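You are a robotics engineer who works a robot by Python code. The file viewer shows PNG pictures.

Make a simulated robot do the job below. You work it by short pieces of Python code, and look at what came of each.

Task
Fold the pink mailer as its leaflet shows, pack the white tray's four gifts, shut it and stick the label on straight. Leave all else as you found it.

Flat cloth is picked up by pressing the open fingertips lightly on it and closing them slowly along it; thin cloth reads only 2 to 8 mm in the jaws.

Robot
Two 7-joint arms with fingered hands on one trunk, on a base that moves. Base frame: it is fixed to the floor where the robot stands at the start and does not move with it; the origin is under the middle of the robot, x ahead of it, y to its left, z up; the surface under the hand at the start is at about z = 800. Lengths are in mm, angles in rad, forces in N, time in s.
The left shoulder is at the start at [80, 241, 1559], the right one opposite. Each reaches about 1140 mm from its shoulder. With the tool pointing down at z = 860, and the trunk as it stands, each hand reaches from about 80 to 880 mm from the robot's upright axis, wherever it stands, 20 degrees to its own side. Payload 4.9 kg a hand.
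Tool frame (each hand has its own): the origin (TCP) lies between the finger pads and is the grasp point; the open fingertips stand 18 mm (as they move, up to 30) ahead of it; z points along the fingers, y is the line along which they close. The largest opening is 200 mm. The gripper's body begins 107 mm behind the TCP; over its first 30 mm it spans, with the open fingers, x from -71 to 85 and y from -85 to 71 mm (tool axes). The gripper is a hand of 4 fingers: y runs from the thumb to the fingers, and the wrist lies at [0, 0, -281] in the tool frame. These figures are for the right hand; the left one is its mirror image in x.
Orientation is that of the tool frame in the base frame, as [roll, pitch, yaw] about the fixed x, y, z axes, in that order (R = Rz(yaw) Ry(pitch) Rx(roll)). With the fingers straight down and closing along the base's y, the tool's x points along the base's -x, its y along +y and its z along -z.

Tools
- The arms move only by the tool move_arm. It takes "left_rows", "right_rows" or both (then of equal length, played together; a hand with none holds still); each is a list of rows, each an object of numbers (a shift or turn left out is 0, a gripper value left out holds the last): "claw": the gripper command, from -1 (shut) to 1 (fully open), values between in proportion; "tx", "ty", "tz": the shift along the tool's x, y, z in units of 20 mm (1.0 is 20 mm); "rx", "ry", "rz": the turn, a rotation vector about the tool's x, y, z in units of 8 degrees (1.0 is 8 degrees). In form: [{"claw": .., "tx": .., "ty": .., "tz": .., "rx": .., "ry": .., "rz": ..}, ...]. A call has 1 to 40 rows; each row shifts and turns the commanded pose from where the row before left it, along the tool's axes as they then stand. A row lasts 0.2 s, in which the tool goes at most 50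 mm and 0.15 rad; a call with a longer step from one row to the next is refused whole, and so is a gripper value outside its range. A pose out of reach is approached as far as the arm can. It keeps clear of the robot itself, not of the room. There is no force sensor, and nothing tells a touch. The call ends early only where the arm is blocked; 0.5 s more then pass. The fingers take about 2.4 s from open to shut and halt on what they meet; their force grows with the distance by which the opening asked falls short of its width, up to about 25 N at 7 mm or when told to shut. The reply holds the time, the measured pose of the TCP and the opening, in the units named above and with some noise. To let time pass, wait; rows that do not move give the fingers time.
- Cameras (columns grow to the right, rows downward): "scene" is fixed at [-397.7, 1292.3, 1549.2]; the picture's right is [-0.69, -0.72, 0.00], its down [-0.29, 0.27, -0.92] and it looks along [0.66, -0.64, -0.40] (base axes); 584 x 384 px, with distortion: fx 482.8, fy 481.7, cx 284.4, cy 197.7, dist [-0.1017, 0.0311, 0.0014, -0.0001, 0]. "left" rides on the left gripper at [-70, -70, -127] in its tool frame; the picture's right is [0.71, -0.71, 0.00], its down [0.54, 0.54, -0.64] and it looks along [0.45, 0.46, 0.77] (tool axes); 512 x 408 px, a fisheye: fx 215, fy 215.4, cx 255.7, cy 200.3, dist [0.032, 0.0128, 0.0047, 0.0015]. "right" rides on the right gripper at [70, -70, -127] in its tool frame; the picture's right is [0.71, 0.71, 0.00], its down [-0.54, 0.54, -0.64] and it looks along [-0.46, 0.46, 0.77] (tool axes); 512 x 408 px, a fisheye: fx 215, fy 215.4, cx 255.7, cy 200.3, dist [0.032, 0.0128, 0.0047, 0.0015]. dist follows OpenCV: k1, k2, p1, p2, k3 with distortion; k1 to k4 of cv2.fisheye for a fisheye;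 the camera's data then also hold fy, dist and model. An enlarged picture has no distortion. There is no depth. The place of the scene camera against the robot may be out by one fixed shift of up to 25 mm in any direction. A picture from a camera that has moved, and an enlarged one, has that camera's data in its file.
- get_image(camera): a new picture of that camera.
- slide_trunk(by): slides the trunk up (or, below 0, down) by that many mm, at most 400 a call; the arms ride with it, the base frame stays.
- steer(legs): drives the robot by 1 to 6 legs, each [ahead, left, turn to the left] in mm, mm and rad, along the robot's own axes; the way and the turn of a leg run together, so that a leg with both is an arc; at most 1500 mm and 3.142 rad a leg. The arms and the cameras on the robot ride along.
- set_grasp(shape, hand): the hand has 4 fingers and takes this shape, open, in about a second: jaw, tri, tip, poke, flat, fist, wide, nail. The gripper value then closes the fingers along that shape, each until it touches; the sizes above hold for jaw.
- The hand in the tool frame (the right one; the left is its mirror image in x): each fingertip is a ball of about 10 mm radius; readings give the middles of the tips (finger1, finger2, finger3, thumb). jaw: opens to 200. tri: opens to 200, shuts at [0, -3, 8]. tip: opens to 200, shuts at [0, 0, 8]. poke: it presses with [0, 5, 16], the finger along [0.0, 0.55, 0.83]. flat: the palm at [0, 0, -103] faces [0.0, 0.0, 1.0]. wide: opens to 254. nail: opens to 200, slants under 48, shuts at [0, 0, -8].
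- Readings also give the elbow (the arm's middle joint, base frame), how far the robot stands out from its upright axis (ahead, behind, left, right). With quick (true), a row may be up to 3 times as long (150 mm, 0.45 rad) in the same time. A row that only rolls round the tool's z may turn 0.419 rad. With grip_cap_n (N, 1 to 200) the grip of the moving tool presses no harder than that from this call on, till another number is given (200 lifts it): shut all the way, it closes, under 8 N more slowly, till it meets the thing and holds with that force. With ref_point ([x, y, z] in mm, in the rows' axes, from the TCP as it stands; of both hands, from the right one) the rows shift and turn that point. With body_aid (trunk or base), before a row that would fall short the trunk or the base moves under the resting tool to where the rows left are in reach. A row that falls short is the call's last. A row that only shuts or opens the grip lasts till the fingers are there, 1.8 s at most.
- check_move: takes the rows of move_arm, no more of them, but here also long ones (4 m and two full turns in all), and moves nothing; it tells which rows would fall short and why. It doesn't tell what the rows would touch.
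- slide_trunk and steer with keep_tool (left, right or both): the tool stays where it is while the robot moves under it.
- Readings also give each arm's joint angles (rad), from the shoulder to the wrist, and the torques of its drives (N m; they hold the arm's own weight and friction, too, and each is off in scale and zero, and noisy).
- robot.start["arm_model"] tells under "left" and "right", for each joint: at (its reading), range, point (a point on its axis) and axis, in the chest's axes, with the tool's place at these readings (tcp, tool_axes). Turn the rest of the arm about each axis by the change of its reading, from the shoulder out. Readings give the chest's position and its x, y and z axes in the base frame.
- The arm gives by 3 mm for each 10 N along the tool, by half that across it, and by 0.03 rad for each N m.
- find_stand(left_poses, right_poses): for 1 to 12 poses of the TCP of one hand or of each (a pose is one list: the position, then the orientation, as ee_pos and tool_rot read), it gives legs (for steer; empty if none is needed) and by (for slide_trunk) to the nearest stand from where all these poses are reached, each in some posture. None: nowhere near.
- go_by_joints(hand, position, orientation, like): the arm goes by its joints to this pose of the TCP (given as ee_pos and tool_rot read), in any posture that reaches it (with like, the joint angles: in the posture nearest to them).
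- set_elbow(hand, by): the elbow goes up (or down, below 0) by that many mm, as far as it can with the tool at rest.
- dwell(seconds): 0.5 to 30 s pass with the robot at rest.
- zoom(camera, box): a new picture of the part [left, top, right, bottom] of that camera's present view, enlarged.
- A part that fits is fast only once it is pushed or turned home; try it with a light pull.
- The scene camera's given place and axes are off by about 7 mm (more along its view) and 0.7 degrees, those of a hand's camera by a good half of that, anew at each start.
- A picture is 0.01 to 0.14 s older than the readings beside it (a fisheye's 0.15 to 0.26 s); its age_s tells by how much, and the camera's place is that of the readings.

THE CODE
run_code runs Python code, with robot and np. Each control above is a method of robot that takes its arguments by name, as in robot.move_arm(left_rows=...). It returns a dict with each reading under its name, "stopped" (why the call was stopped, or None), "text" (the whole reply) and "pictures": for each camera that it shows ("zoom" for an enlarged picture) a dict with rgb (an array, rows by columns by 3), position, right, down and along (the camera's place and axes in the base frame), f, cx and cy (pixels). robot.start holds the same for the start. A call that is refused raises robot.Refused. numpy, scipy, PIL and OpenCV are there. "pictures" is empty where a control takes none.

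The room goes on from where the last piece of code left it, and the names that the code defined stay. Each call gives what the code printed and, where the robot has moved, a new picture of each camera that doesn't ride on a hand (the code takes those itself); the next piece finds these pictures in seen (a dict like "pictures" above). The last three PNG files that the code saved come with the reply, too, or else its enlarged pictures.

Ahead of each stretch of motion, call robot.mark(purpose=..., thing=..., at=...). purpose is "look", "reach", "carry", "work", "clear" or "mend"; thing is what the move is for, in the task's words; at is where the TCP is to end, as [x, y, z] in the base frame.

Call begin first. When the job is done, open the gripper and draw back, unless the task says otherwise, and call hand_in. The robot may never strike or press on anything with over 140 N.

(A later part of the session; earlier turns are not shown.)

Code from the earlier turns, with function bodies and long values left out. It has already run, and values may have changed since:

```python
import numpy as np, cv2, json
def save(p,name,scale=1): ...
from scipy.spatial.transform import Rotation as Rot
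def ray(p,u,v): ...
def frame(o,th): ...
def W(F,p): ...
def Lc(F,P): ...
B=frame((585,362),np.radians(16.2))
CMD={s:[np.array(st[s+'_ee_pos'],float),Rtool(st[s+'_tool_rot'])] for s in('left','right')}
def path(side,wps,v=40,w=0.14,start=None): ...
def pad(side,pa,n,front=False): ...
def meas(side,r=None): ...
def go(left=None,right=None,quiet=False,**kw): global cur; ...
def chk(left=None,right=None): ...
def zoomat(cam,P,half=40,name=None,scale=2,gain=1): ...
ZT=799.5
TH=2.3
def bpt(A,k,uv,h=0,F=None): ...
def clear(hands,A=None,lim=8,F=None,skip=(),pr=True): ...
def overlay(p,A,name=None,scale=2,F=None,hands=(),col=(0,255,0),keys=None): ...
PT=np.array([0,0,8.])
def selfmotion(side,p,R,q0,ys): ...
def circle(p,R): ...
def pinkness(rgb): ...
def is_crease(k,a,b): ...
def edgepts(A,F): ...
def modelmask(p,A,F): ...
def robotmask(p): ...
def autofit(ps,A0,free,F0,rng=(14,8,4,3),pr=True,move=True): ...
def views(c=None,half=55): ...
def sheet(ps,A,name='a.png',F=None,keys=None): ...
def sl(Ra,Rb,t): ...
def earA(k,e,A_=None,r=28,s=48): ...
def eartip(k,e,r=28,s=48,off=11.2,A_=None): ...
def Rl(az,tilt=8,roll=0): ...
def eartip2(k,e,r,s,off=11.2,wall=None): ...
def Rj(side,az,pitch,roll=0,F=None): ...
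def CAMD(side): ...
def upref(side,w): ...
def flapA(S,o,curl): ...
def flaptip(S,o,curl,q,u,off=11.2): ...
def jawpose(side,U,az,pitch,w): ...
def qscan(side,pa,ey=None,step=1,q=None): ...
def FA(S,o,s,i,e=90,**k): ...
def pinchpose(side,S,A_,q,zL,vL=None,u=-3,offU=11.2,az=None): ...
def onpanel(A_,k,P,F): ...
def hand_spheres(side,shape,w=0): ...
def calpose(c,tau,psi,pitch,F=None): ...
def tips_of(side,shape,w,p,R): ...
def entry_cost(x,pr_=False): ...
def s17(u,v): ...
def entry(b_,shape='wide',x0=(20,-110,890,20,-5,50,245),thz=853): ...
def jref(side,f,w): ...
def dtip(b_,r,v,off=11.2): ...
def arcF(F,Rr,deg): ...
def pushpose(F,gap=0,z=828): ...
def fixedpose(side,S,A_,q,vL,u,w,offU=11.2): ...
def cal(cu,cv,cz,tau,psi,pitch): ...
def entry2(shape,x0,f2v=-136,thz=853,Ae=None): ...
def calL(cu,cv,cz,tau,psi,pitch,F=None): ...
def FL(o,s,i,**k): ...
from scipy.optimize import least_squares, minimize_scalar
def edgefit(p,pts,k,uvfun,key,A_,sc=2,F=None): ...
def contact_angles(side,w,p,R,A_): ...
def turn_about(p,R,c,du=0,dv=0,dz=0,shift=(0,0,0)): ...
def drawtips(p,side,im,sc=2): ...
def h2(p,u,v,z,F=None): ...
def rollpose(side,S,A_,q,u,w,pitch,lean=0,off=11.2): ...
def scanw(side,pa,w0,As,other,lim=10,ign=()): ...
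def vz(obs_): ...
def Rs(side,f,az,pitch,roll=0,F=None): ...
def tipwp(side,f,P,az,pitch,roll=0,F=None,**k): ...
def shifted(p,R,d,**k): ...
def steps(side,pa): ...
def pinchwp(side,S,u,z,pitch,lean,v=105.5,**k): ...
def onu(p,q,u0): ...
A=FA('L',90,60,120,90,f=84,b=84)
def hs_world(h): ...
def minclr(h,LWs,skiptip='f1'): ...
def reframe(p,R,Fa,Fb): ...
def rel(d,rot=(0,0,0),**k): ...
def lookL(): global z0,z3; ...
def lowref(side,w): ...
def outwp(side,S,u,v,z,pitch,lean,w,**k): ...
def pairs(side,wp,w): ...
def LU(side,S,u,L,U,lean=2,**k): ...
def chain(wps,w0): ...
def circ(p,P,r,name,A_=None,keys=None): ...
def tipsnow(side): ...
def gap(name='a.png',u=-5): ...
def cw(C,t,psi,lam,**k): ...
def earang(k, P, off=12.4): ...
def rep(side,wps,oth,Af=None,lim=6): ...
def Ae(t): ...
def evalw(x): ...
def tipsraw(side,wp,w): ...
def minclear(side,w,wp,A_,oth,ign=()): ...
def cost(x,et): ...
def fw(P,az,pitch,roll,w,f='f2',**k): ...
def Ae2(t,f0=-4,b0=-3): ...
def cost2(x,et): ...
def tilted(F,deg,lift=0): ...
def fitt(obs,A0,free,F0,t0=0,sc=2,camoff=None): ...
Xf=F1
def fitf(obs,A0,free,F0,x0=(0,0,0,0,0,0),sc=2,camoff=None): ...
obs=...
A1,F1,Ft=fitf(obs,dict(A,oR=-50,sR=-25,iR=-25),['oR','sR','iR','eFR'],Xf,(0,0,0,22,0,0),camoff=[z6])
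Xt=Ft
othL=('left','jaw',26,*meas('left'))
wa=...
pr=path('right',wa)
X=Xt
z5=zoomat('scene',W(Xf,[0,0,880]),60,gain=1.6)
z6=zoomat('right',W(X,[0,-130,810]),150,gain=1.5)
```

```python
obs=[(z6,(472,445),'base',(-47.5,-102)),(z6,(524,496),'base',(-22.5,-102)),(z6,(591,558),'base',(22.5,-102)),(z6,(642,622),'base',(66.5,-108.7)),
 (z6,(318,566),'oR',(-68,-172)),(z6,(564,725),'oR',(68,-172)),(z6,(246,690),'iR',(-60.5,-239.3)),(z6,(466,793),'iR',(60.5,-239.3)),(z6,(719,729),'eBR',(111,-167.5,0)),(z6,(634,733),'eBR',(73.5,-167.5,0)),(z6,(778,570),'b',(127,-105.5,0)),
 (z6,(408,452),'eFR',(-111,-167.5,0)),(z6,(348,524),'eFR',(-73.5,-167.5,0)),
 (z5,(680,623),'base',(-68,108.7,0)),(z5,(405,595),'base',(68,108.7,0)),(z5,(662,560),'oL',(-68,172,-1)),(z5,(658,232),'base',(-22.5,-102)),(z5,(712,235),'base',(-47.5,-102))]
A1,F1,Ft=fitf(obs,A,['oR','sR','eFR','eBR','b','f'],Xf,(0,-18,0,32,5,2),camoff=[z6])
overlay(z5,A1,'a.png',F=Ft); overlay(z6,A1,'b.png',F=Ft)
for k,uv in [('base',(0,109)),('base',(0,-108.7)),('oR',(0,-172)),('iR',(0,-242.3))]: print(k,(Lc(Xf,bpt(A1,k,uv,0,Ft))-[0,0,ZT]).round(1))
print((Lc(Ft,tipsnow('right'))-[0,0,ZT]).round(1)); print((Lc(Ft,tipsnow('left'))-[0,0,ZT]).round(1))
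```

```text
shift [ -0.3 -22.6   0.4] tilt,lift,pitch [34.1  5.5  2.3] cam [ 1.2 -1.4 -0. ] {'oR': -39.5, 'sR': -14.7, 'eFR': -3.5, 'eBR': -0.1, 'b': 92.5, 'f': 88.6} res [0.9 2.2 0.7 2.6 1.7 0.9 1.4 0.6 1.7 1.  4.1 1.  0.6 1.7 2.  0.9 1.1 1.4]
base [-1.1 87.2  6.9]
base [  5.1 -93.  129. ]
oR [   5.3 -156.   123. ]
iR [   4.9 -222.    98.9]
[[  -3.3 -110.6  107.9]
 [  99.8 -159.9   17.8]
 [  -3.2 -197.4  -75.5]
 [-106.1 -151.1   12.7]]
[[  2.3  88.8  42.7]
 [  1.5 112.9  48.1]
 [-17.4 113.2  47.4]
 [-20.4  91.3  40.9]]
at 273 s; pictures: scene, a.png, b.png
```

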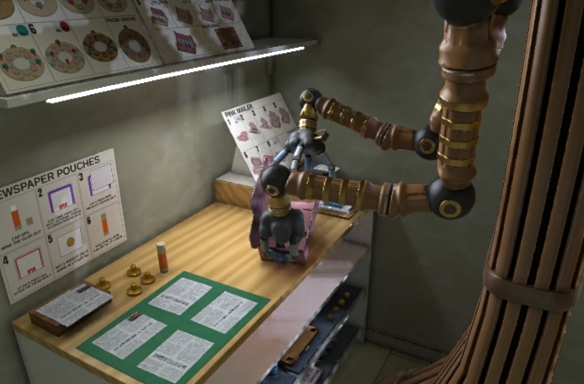

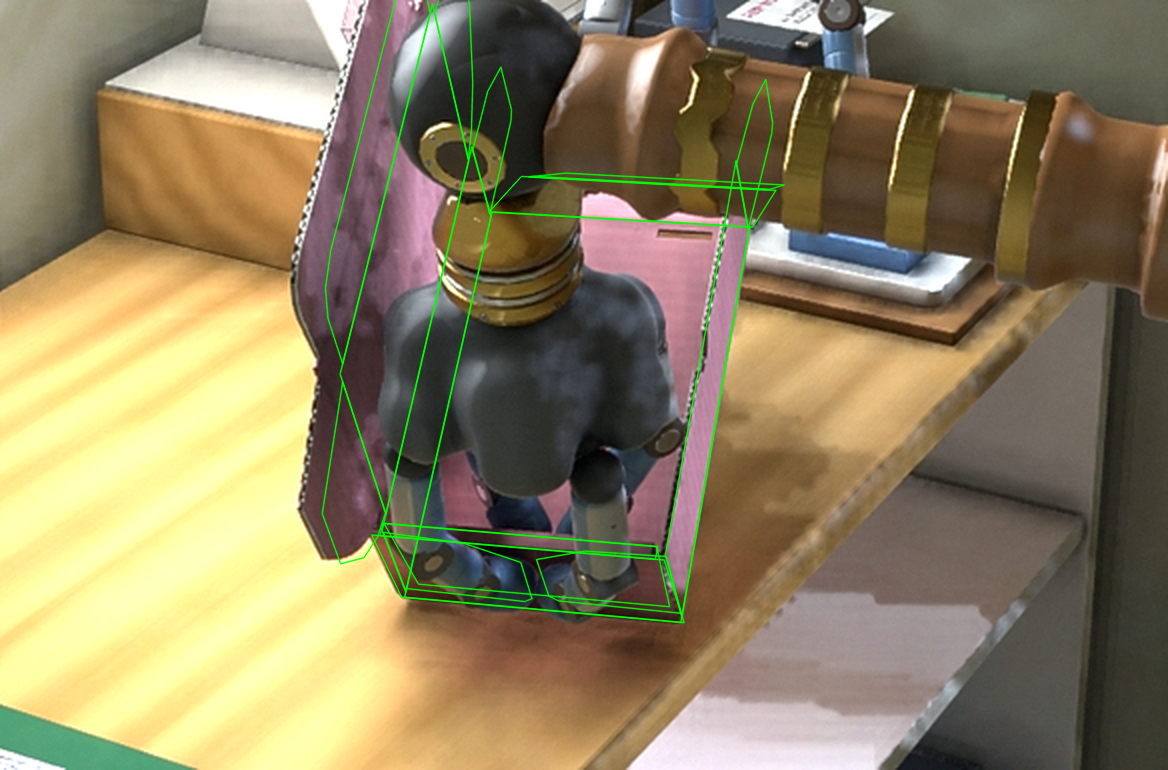

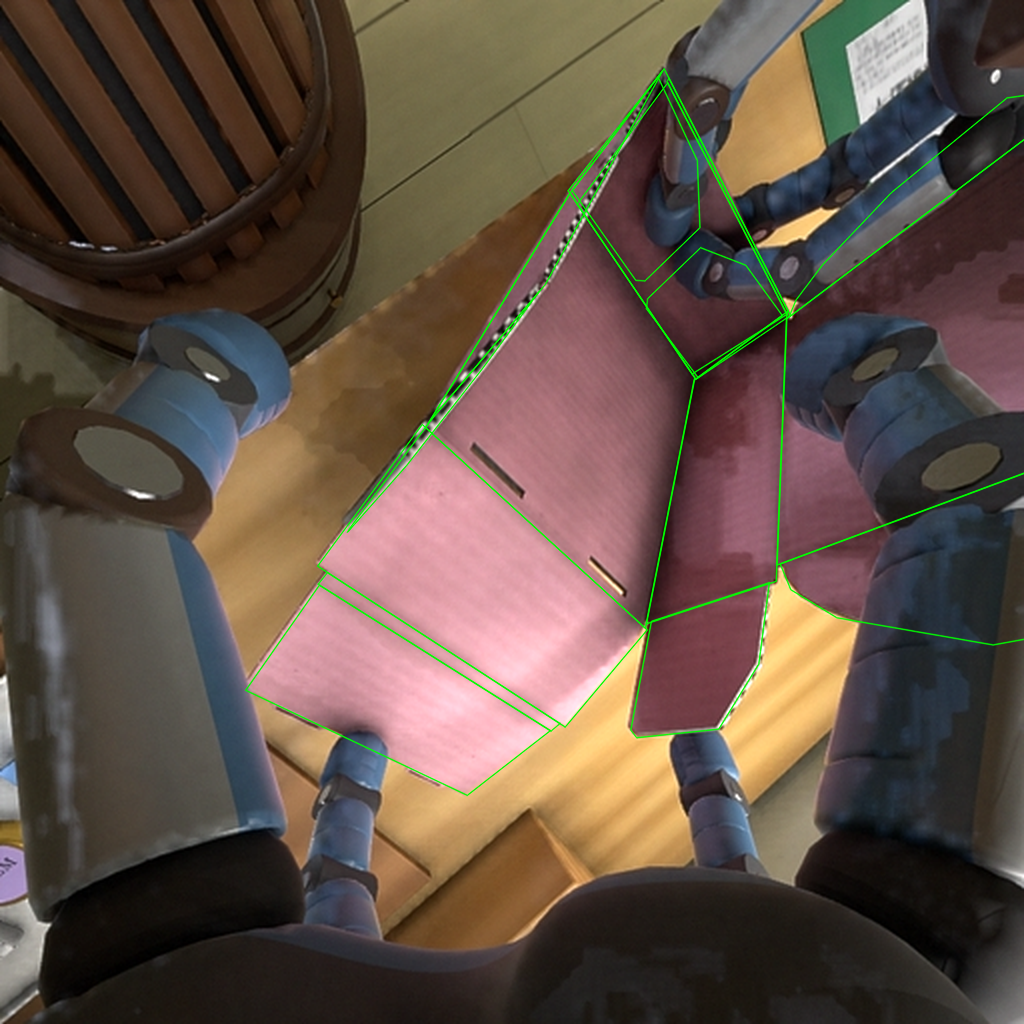

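```python
Xf=F1; X=tilted(Xf,34.5); A.update(oR=-34,sR=-10,iR=0,eFR=-4,eBR=-2,b=89.5,f=89.5)
pl=path('left',[dict(p=CMD['left'][0]+[0,0,-7.5],n=2)])
wa=chain([cw((1,-157,34),60,-1,0,g=176,n=2),cw((0,-157,36),57,-2,0,g=130,n=3),cw((1,-152,39),54,-3,-2,g=85,n=3),cw((2,-143,42),52,-5,-5,g=56,n=2)],186)+[dict(n=1)]
pr=path('right',wa); print(steps('right',pr))
othL=('left','jaw',26,*pl[-1][:2])
rep('right',wa[:-1],othL,Ae2); chk(pad('left',pl,len(pr)),pr)
robot.mark(purpose='work',thing='pink mailer: fold both right ears in',at=[float(x) for x in pr[-1][0]])
go(pl,pr)
print((Lc(X,tipsnow('right'))-[0,0,ZT]).round(1))
z5=zoomat('scene',W(Xf,[0,0,880]),60,gain=1.6); overlay(z5,dict(A,eFR=58,eBR=50),'a.png',F=X)
z6=zoomat('right',W(X,[0,-110,810]),150,gain=1.5); overlay(z6,dict(A,eFR=58,eBR=50),'b.png',F=X)
```

```text
[(8, np.float64(2.3)), (8, np.float64(2.3)), (1, np.float64(1.1)), (1, np.float64(1.1)), (1, np.float64(1.1)), (2, np.float64(1.2)), (2, np.float64(1.2)), (2, np.float64(1.2)), (5, np.float64(2.0)), (5, np.float64(2.0)), (0, np.float64(0.0))]
176 {'f1': [1.9, -108.0, 118.9], 'f2': [99.0, -158.7, 34.0], 'f3': [0.1, -206.0, -50.9], 'th': [-97.0, -155.3, 34.0]} {'eBR': -3} 
     []
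130 {'f1': [1.4, -116.2, 98.9], 'f2': [75.0, -159.6, 36.0], 'f3': [-1.4, -197.8, -26.9], 'th': [-75.0, -154.4, 36.0]} {'eFR': 5, 'eBR': 4} 
     [(0.9, 'r:f2.tip', 'eBR'), (0.9, 'r:th.tip', 'eFR')]
85 {'f1': [4.1, -121.3, 81.4], 'f2': [53.4, -154.7, 37.2], 'f3': [-2.1, -182.7, -3.4], 'th': [-51.4, -149.3, 40.8]} {'eFR': 35, 'eBR': 29} 
     [(0.9, 'r:th.tip', 'eFR'), (1.0, 'r:f2.tip', 'eBR')]
56 {'f1': [6.6, -119.9, 71.8], 'f2': [39.7, -146.3, 38.7], 'f3': [-2.6, -166.1, 12.2], 'th': [-35.7, -139.7, 45.3]} {'eFR': 58, 'eBR': 48} 
     [(1.0, 'r:f2.tip', 'eBR'), (1.1, 'r:th.tip', 'eFR')]
every row is in reach
left fingertips at the last pose, as now bent (base frame): [[483.0, 444.0, 845.0], [471.0, 463.0, 836.0], [454.0, 453.0, 835.0], [463.0, 433.0, 843.0]]
right fingertips at the last pose, as now bent (base frame): [[541.0, 369.0, 1009.0], [675.0, 323.0, 975.0], [621.0, 193.0, 946.0], [488.0, 237.0, 979.0]]
t 276.2 stopped: None
left B [-89.4 118.4 846.8] err [1.5 0.6 3.3] [ 0.  -0.6 -0.2] w 27.0 tips [[-15.3, -1.7, 4.3], [-0.6, 15.0, 3.5], [15.2, 1.7, 4.1], [0.0, -16.6, 5.1]] 
    q [1.229, -0.26, -1.03, 1.778, 0.145, -1.593, 0.84] tq [-0.91, -2.76, -1.33, 7.34, -0.11, 0.26, 0.41] elbow [-531.  128. 1122.]
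right B [-25.3 -81.1 985. ] err [ 0.8 -1.   0. ] [-0.  -0.2  0.1] w 69.4 tips [[28.0, 0.6, 5.2], [0.1, 64.0, 6.5], [-29.6, 0.2, 5.0], [0.1, -40.0, 6.2]] 
    q [-0.176, 0.211, 0.009, 1.761, 0.33, -1.965, 0.148] tq [0.49, 20.39, 1.27, 14.07, 0.05, -0.61, 0.13] elbow [-403. -228. 1130.]
[[   5.8 -125.4   68.2]
 [  68.6 -148.8   36.4]
 [  -0.8 -163.9   17.5]
 [ -34.6 -140.9   45.5]]
at 277 s; pictures: scene, a.png, b.png
```

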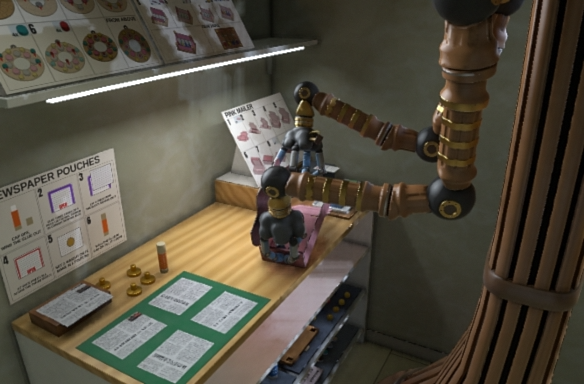

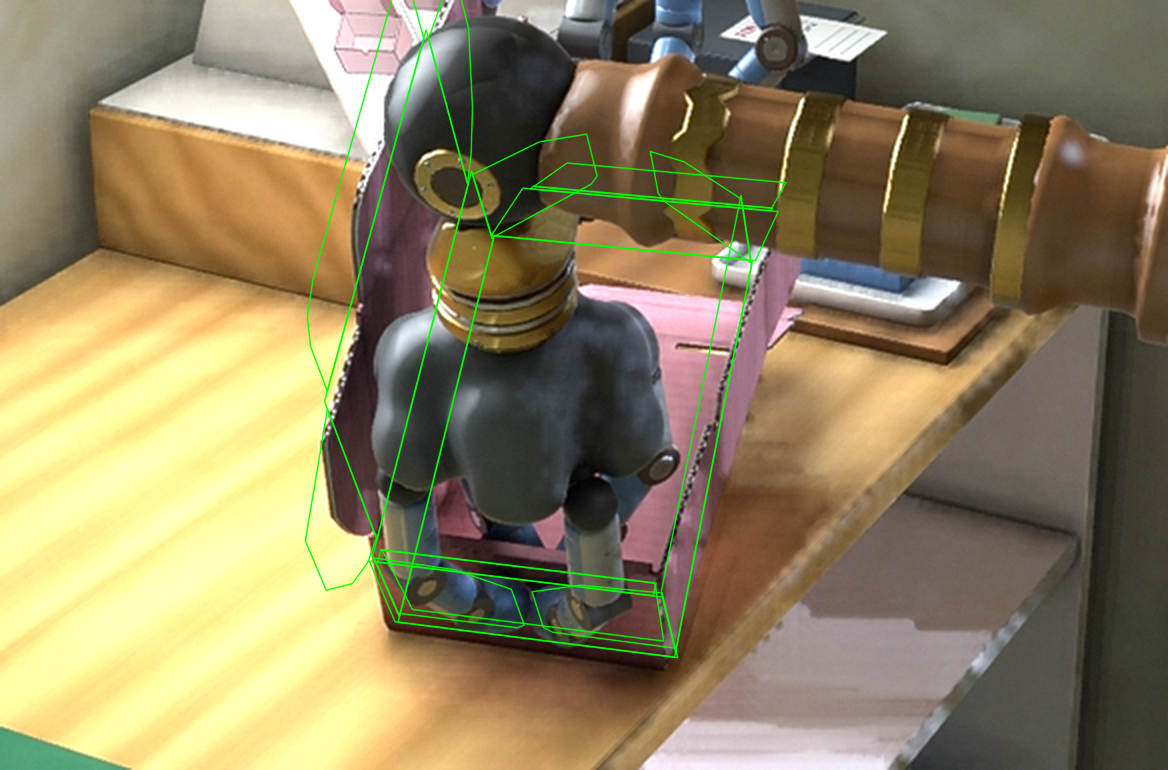

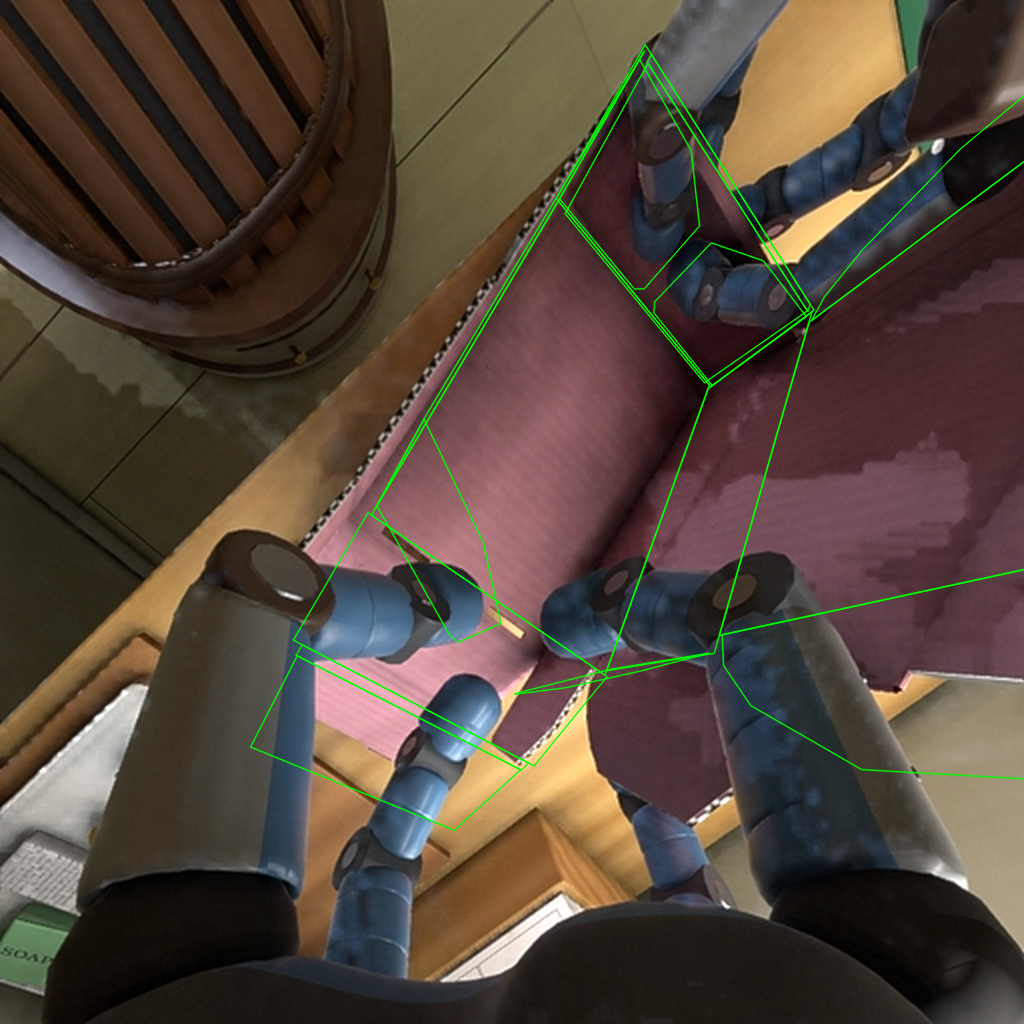

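```python
save(z6,'a.png',2); z7=zoomat('scene',W(Xf,[-30,-40,850]),36,'b.png',gain=1.6); z8=zoomat('right',W(Xf,[0,-150,850]),70,'c.png',gain=1.5)
```

```text
at 277 s; pictures: a.png, b.png, c.png
```

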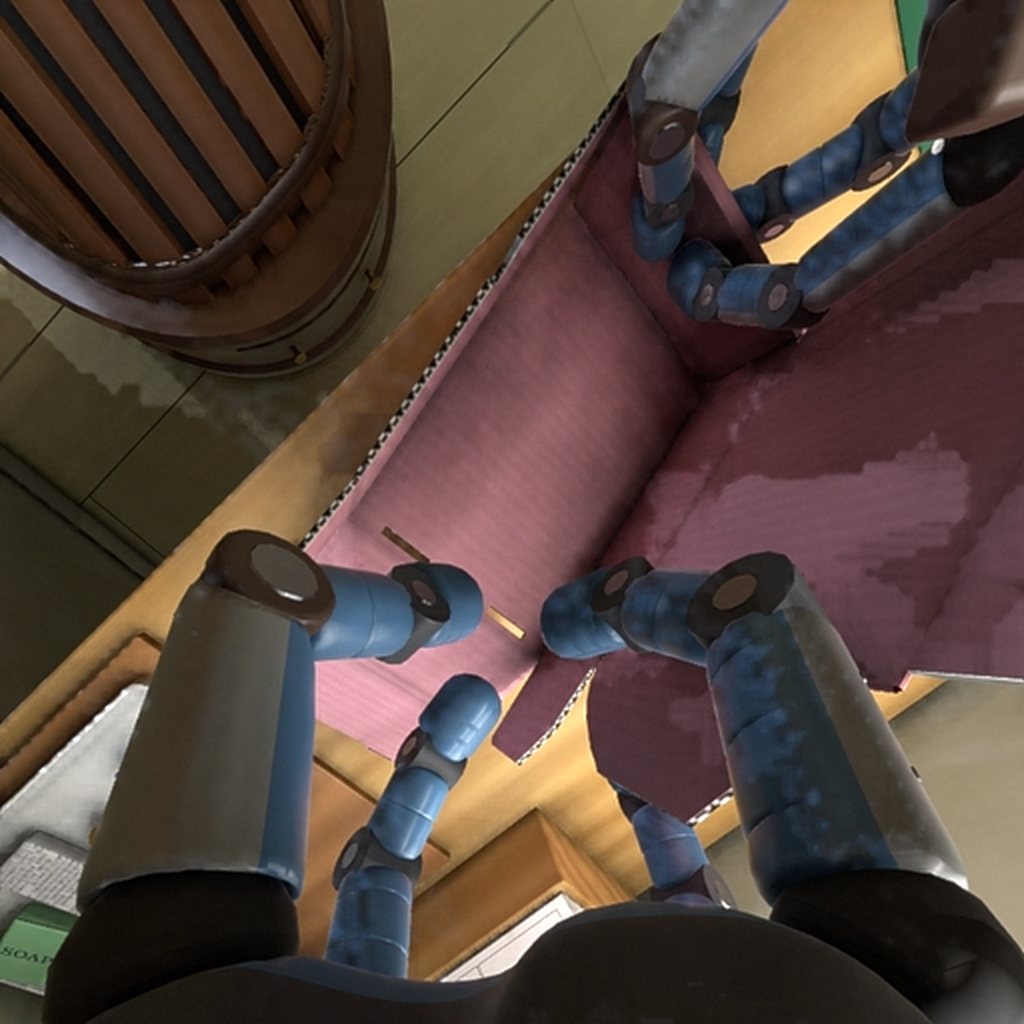

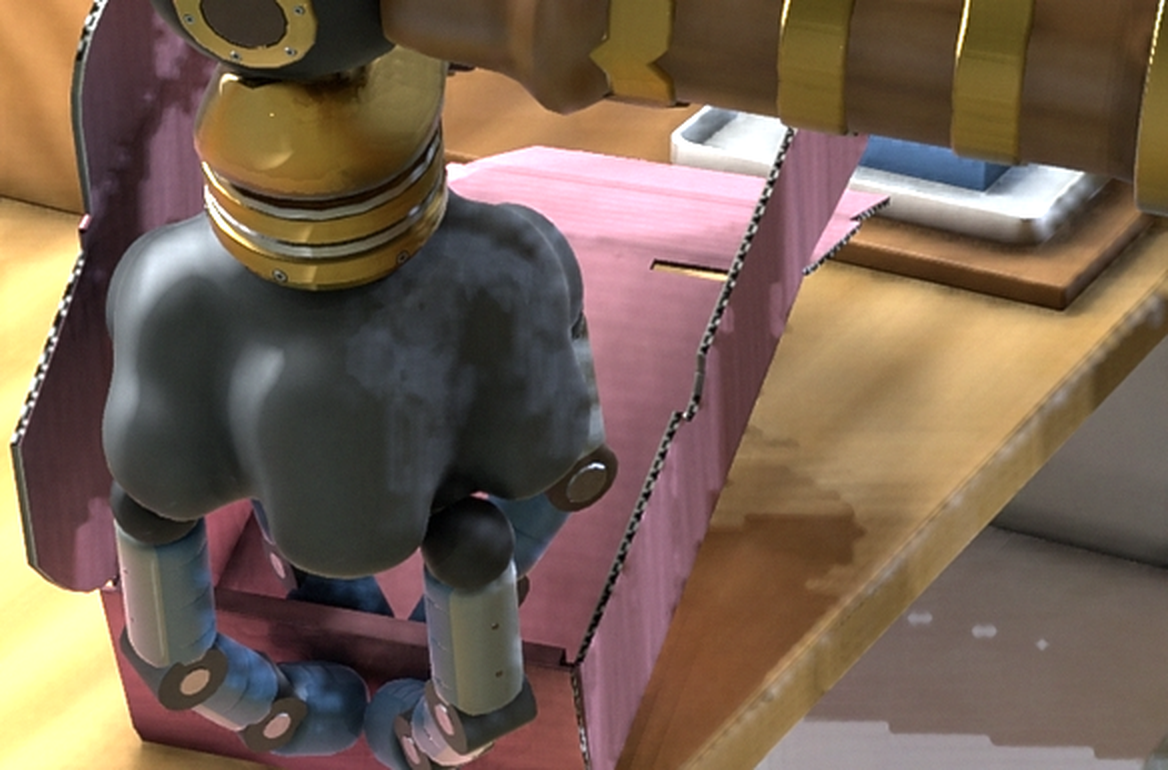

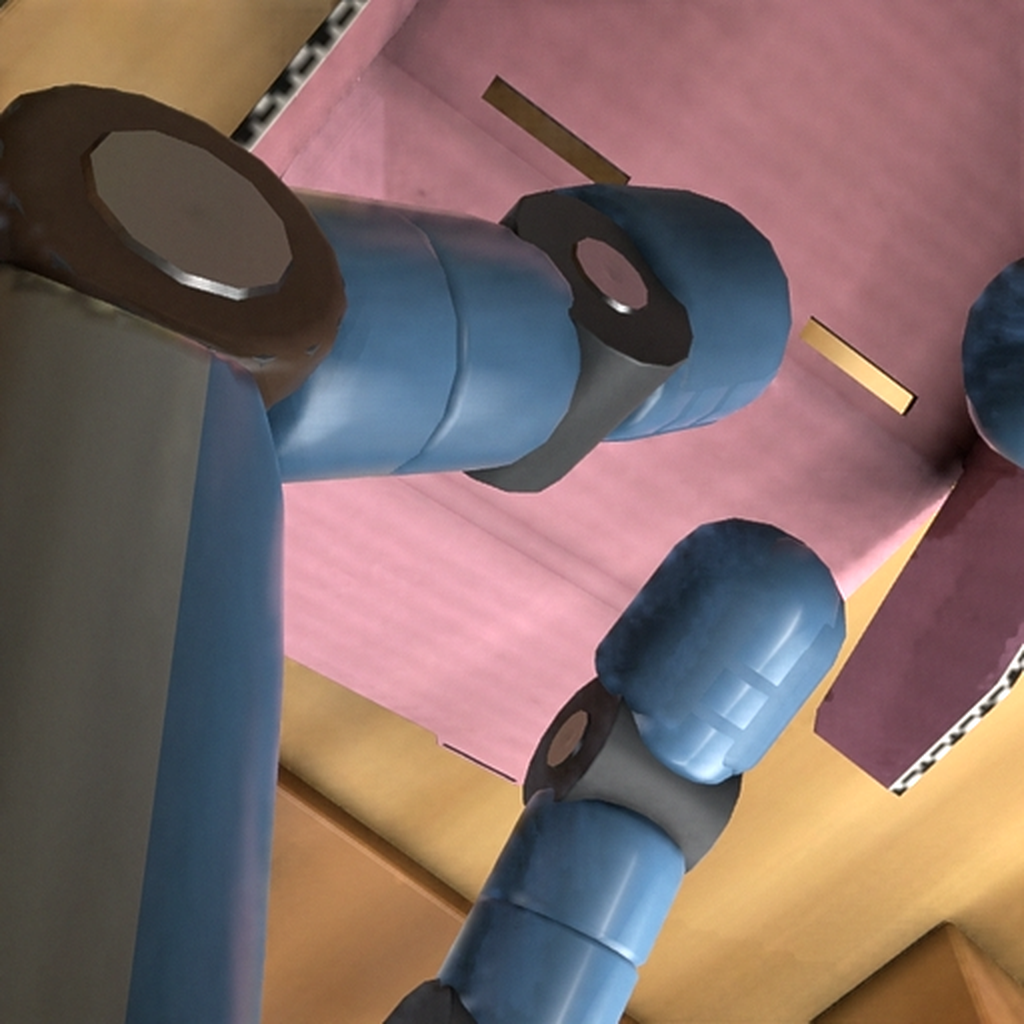

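```python
obs=[(z8,(490,86),'base',(-47.5,-102)),(z8,(630,178),'base',(-22.5,-100.2)),(z8,(805,328),'base',(22.5,-102)),(z8,(911,406),'base',(47.5,-102)),(z8,(962,470),'base',(66.5,-108.7)),
 (z8,(437,738),'iR',(23,-239.3)),(z8,(896,792),'eBR',(111,-167.5,0)),(z8,(816,731),'eBR',(73.5,-167.5,0)),(z6,(593,671),'b',(127,-105.5,0)),(z6,(576,205),'base',(-65.3,101.2)),
 (z7,(143,739),'base',(68,108.7,0)),(z7,(103,588),'oL',(68,172,-1)),(z7,(573,666),'oL',(-68,172,-1)),(z7,(652,265),'base',(-22.5,-102)),(z7,(890,200),'iR',(-60.5,-239.3)),(z7,(536,146),'iR',(60.5,-239.3)),(z7,(856,218),'oR',(-68,-172)),(z7,(805,272),'base',(-68,-108.7)),
 (z5,(665,668),'base',(-68,108.7,0)),(z7,(20,446),'dL',(186,151,0)),(z7,(82,217),'lid',(257.7,97.5,0))]
A1,F1,Ft=fitf(obs,dict(A,oR=-25),['oR','sR','eBR','b','lid','dL'],Xf,(0,10,0,16,0,0),camoff=[z6,z8])
overlay(z7,A1,'a.png',F=Ft); overlay(z6,A1,'b.png',F=Ft)
for k,uv in [('base',(0,109)),('base',(0,-108.7)),('oR',(0,-172)),('iR',(0,-242.3))]: print(k,(Lc(F1,bpt(A1,k,uv,0,Ft))-[0,0,ZT]).round(1))
print((Lc(Ft,tipsnow('right'))-[0,0,ZT]).round(1)); print((Lc(Ft,tipsnow('left'))-[0,0,ZT]).round(1)); print(Lc(B,F1['o']),np.degrees(F1['th']-B['th']))
```

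```text
shift [-9.   6.  -4.9] tilt,lift,pitch [18.1  3.5 -0.9] cam [-9.2 -3.2  3.6] {'oR': -25.3, 'sR': -11.8, 'eBR': -4.2, 'b': 91.7, 'lid': 2.1, 'dL': -24.2} res [ 3.1  1.6  1.2  1.4  3.5  2.3  1.8  1.4  2.2  3.1  4.6  5.3  4.1  2.   3.   2.4  0.5  1.8  3.  19.   7.1]
base [ -0.  109.4   4.8]
base [ -1.1 -97.5  72.5]
oR [  -1.  -160.3   64.7]
iR [  -0.6 -226.8   41.8]
[[  21.8 -125.5  123.6]
 [  61.4 -128.8  109.3]
 [  21.2 -139.7  113.7]
 [   1.5 -129.8  115.2]]
[[  3.8  97.1  40. ]
 [  2.8 121.6  38.5]
 [-16.5 121.4  37.7]
 [-18.6  97.6  38.4]]
[-58.56536197  -2.70346217   0.        ] 10.390258854944799
at 277 s; pictures: scene, a.png, b.png
```

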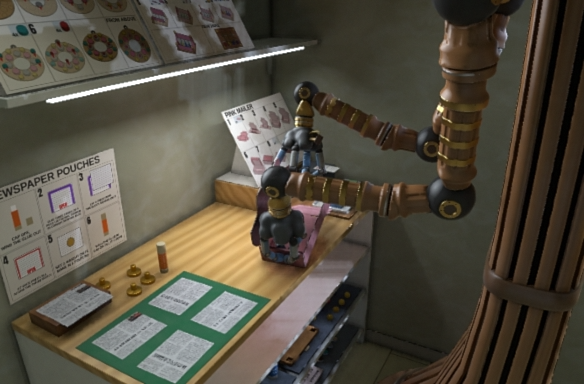

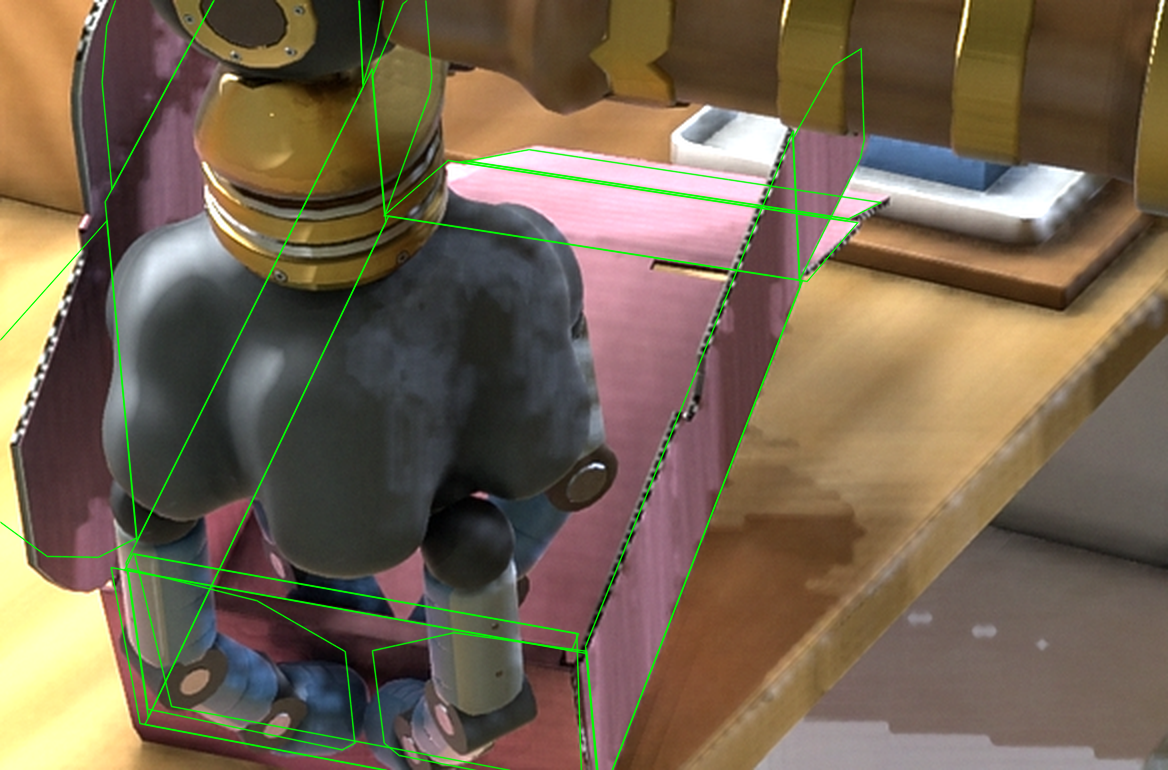

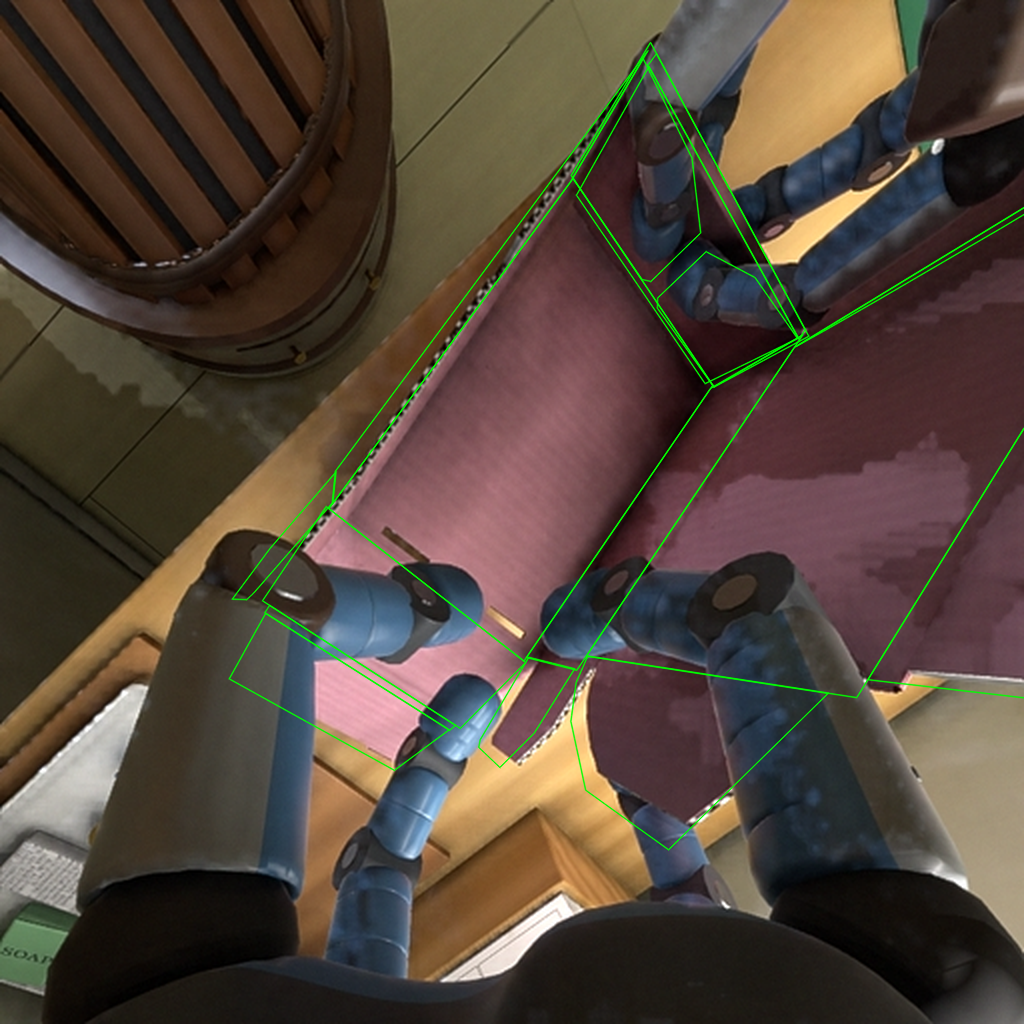

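```python
obs2=[o for o in obs if o[2] not in('dL','lid')]
A1,F1,Ft=fitf(obs2,dict(A,oR=-25),['oR','sR','eBR'],Xf,(0,10,0,16,0,0),camoff=[z6,z8])
Xf=frame((F1['o']*2+W(Xf,[0,8,0]))/3,(2*F1['th']+Xf['th'])/3); X=tilted(Xf,18); A.update(oR=-25,sR=-11)
p,R=CMD['right']; print(Lc(X,p+R@PT)-[0,0,ZT])
wa=[dict(n=3,g=150,g0=90),cw((8,-150,88),50,-3,-2,g=186,g0=150,n=3),cw((3,-160,36),54,-1,0,g=186,n=3),dict(n=1)]
pr=path('right',wa); print(steps('right',pr)); rep('right',wa[1:3],othL,None,lim=10); chk(None,pr)
```

```text
shift [-9.2  4.8 -5.3] tilt,lift,pitch [19.6 -0.8  0.2] cam [-8.2 -2.9  3.1] {'oR': -28.2, 'sR': -9.5, 'eBR': -2.2} res [3.2 1.8 1.3 1.5 3.6 3.7 0.7 1.  0.9 1.3 1.  0.2 1.1 0.8 2.9 2.  0.  0.4 2.4]
[  13.06951109 -125.64731018  110.46288433]
[(0, np.float64(0.0)), (0, np.float64(0.0)), (0, np.float64(0.0)), (12, np.float64(4.8)), (12, np.float64(4.8)), (12, np.float64(4.8)), (18, np.float64(1.6)), (18, np.float64(1.6)), (18, np.float64(1.6)), (0, np.float64(0.0))]
186 {'f1': [14.2, -84.0, 166.9], 'f2': [110.8, -155.4, 84.4], 'f3': [1.8, -216.0, 9.1], 'th': [-94.8, -144.6, 91.6]} {} 
     []
186 {'f1': [4.1, -99.5, 119.3], 'f2': [106.0, -161.8, 36.0], 'f3': [1.9, -220.5, -47.3], 'th': [-100.0, -158.2, 36.0]} {} 
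     [(3.3, 'r:f3.tip', 'iR')]
every row is in reach
right fingertips at the last pose, as now bent (base frame): [[600.0, 225.0, 934.0], [636.0, 241.0, 922.0], [606.0, 213.0, 924.0], [584.0, 212.0, 925.0]]
at 277 s; pictures: scene
```

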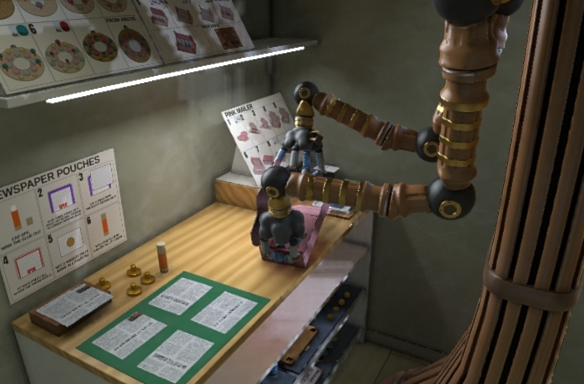

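```python
wa=[cw((12,-132,108),46,-4,-3,g=186,n=4),cw((8,-150,88),46,-3,-2,n=3),cw((3,-159,38),48,-1,0,n=3),dict(n=1)]
pr=path('right',wa); print(steps('right',pr))
robot.mark(purpose='mend',thing='pink mailer: right ears, take them again',at=[float(x) for x in pr[-1][0]])
go(None,pr)
print((Lc(X,tipsnow('right'))-[0,0,ZT]).round(1))
z7=zoomat('scene',W(Xf,[-30,-20,850]),40,gain=1.6); overlay(z7,A,'a.png',F=X)
z6=zoomat('right',W(X,[0,-130,810]),140,gain=1.5); overlay(z6,A,'b.png',F=X)
```

```text
[(2, np.float64(2.6)), (2, np.float64(2.6)), (2, np.float64(2.6)), (2, np.float64(2.6)), (9, np.float64(0.5)), (9, np.float64(0.5)), (9, np.float64(0.5)), (17, np.float64(1.1)), (17, np.float64(1.1)), (17, np.float64(1.1)), (0, np.float64(0.0))]
t 280.0 stopped: None
left B [-89.3 117.4 845.2] err [ 1.7 -0.4  1.7] [ 0.  -0.8 -0.4] w 26.8 tips [[-17.4, -2.5, 3.8], [-0.6, 15.0, 3.5], [15.5, 1.9, 4.0], [-0.2, -15.7, 3.3]] 
    q [1.227, -0.258, -1.028, 1.777, 0.148, -1.592, 0.833] tq [-1.02, -3.35, -0.68, 8.88, -0.28, 0.07, 0.55] elbow [-531.  133. 1123.]
right B [ -24.6 -137.6  925.8] err [ 0.1 -1.   0.2] [0.2 0.2 0.2] w 185.6 tips [[102.6, -0.3, 8.0], [0.0, 102.6, 8.2], [-102.7, -0.4, 8.2], [0.1, -103.8, 8.2]] 
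    q [-0.054, 0.182, 0.112, 1.595, 0.515, -1.871, -0.119] tq [0.06, 19.73, 0.75, 15.09, 0.38, -0.47, 0.24] elbow [-415. -250. 1128.]
[[   4.5  -89.9  114.4]
 [ 106.9 -160.5   37.8]
 [   3.6 -227.9  -38.8]
 [ -99.3 -158.2   37.5]]
at 280 s; pictures: scene, a.png, b.png
```

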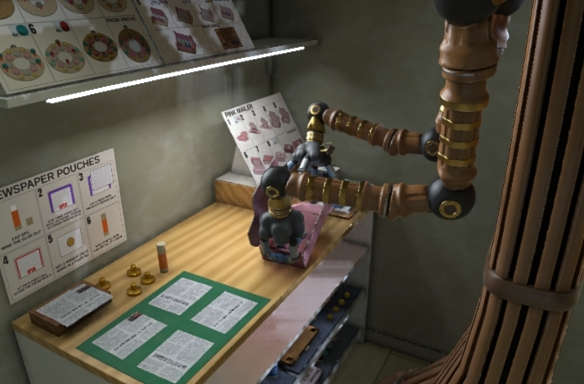

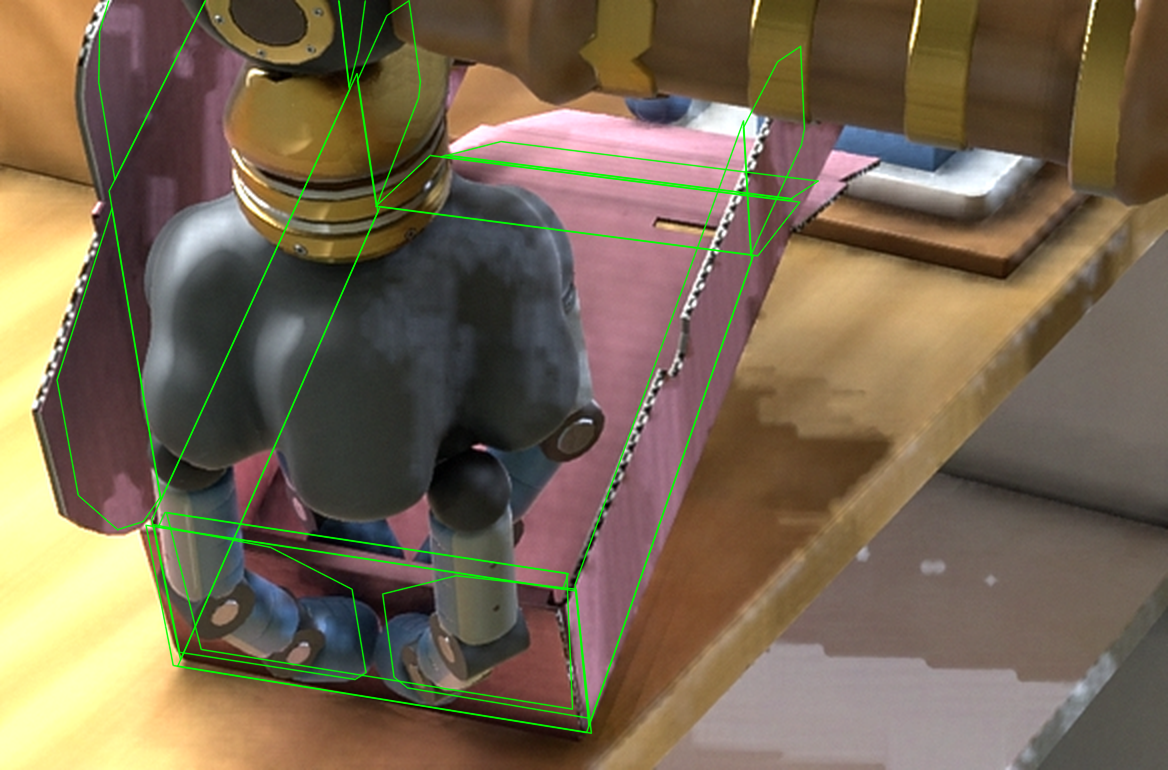

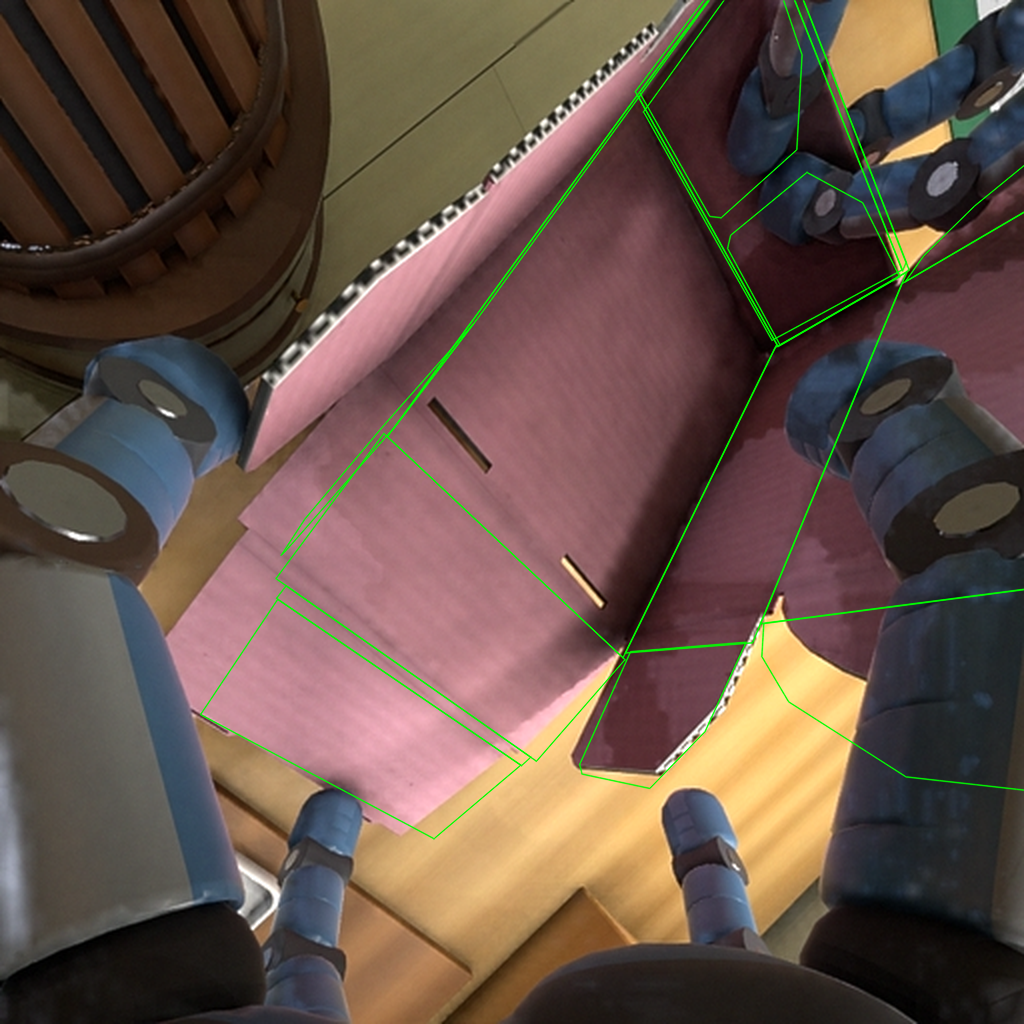

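```python
obs=[(z6,(431,401),'base',(-47.5,-102)),(z6,(489,470),'base',(-22.5,-102)),(z6,(564,558),'base',(22.5,-102)),(z6,(604,606),'base',(47.5,-102)),(z6,(622,650),'base',(66.5,-108.7)),
 (z6,(240,519),'oR',(-68,-172)),(z6,(402,834),'iR',(60.5,-239.3)),(z6,(658,772),'eBR',(111,-167.5,0)),(z6,(573,762),'eBR',(73.5,-167.5,0)),(z6,(764,614),'b',(127,-105.5,0)),(z6,(268,382),'eFR',(-111,-167.5,0)),(z6,(243,467),'eFR',(-73.5,-167.5,0)),
 (z7,(181,661),'base',(68,108.7,0)),(z7,(581,739),'base',(-68,108.7,0)),(z7,(555,608),'oL',(-68,172,-1)),(z7,(656,222),'base',(-22.5,-102)),(z7,(879,160),'iR',(-60.5,-239.3)),(z7,(565,109),'iR',(60.5,-239.3)),(z7,(847,180),'oR',(-68,-172)),(z7,(795,230),'base',(-68,-108.7)),
 (z7,(38,411),'dL',(233,151,0)),(z7,(98,205),'lid',(257.7,97.5,0))]
A1,F1,Ft=fitf(obs,A,['oR','sR','eBR','eFR','b','f','lid'],Xf,(0,0,-4,20,0,0),camoff=[z6])
overlay(z7,A1,'a.png',F=Ft); overlay(z6,A1,'b.png',F=Ft)
for k,uv in [('base',(-68,109)),('base',(0,-108.7)),('oR',(0,-172)),('iR',(0,-242.3))]: print(k,(Lc(B,bpt(A1,k,uv,0,Ft))-[0,0,ZT]).round(1))
print((Lc(Ft,tipsnow('right'))-[0,0,ZT]).round(1)); print((Lc(Ft,tipsnow('left'))-[0,0,ZT]).round(1)); print(Lc(B,F1['o']),np.degrees(F1['th']-B['th']))
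```

```text
shift [-7.8 -0.5 -4.5] tilt,lift,pitch [22.2  0.2  0.1] cam [-0.8  0.6  0. ] {'oR': -30.1, 'sR': -9.5, 'eBR': 0.1, 'eFR': -4.6, 'b': 91.0, 'f': 87.8, 'lid': 1.6} res [1.8 1.2 1.2 1.  1.8 0.5 0.4 1.1 0.9 0.7 0.6 0.5 2.1 0.9 0.5 0.7 0.4 0.5 0.3 0.8 1.2 2.6]
base [-144.8   95.7    1.7]
base [-51.3 -95.4  83.9]
oR [ -43.3 -157.6   75.2]
iR [ -34.8 -224.1   54.1]
[[  15.2  -96.3   99.8]
 [ 124.5 -153.5   21.7]
 [  28.4 -222.1  -62.8]
 [ -81.2 -165.8   15. ]]
[[  2.1  93.8  42.4]
 [ -0.9 118.6  42.8]
 [-20.1 117.7  41.3]
 [-19.8  94.3  40.4]]
[-63.29749629  -4.14125902   0.        ] 7.359353184143874
at 280 s; pictures: scene, a.png, b.png
```

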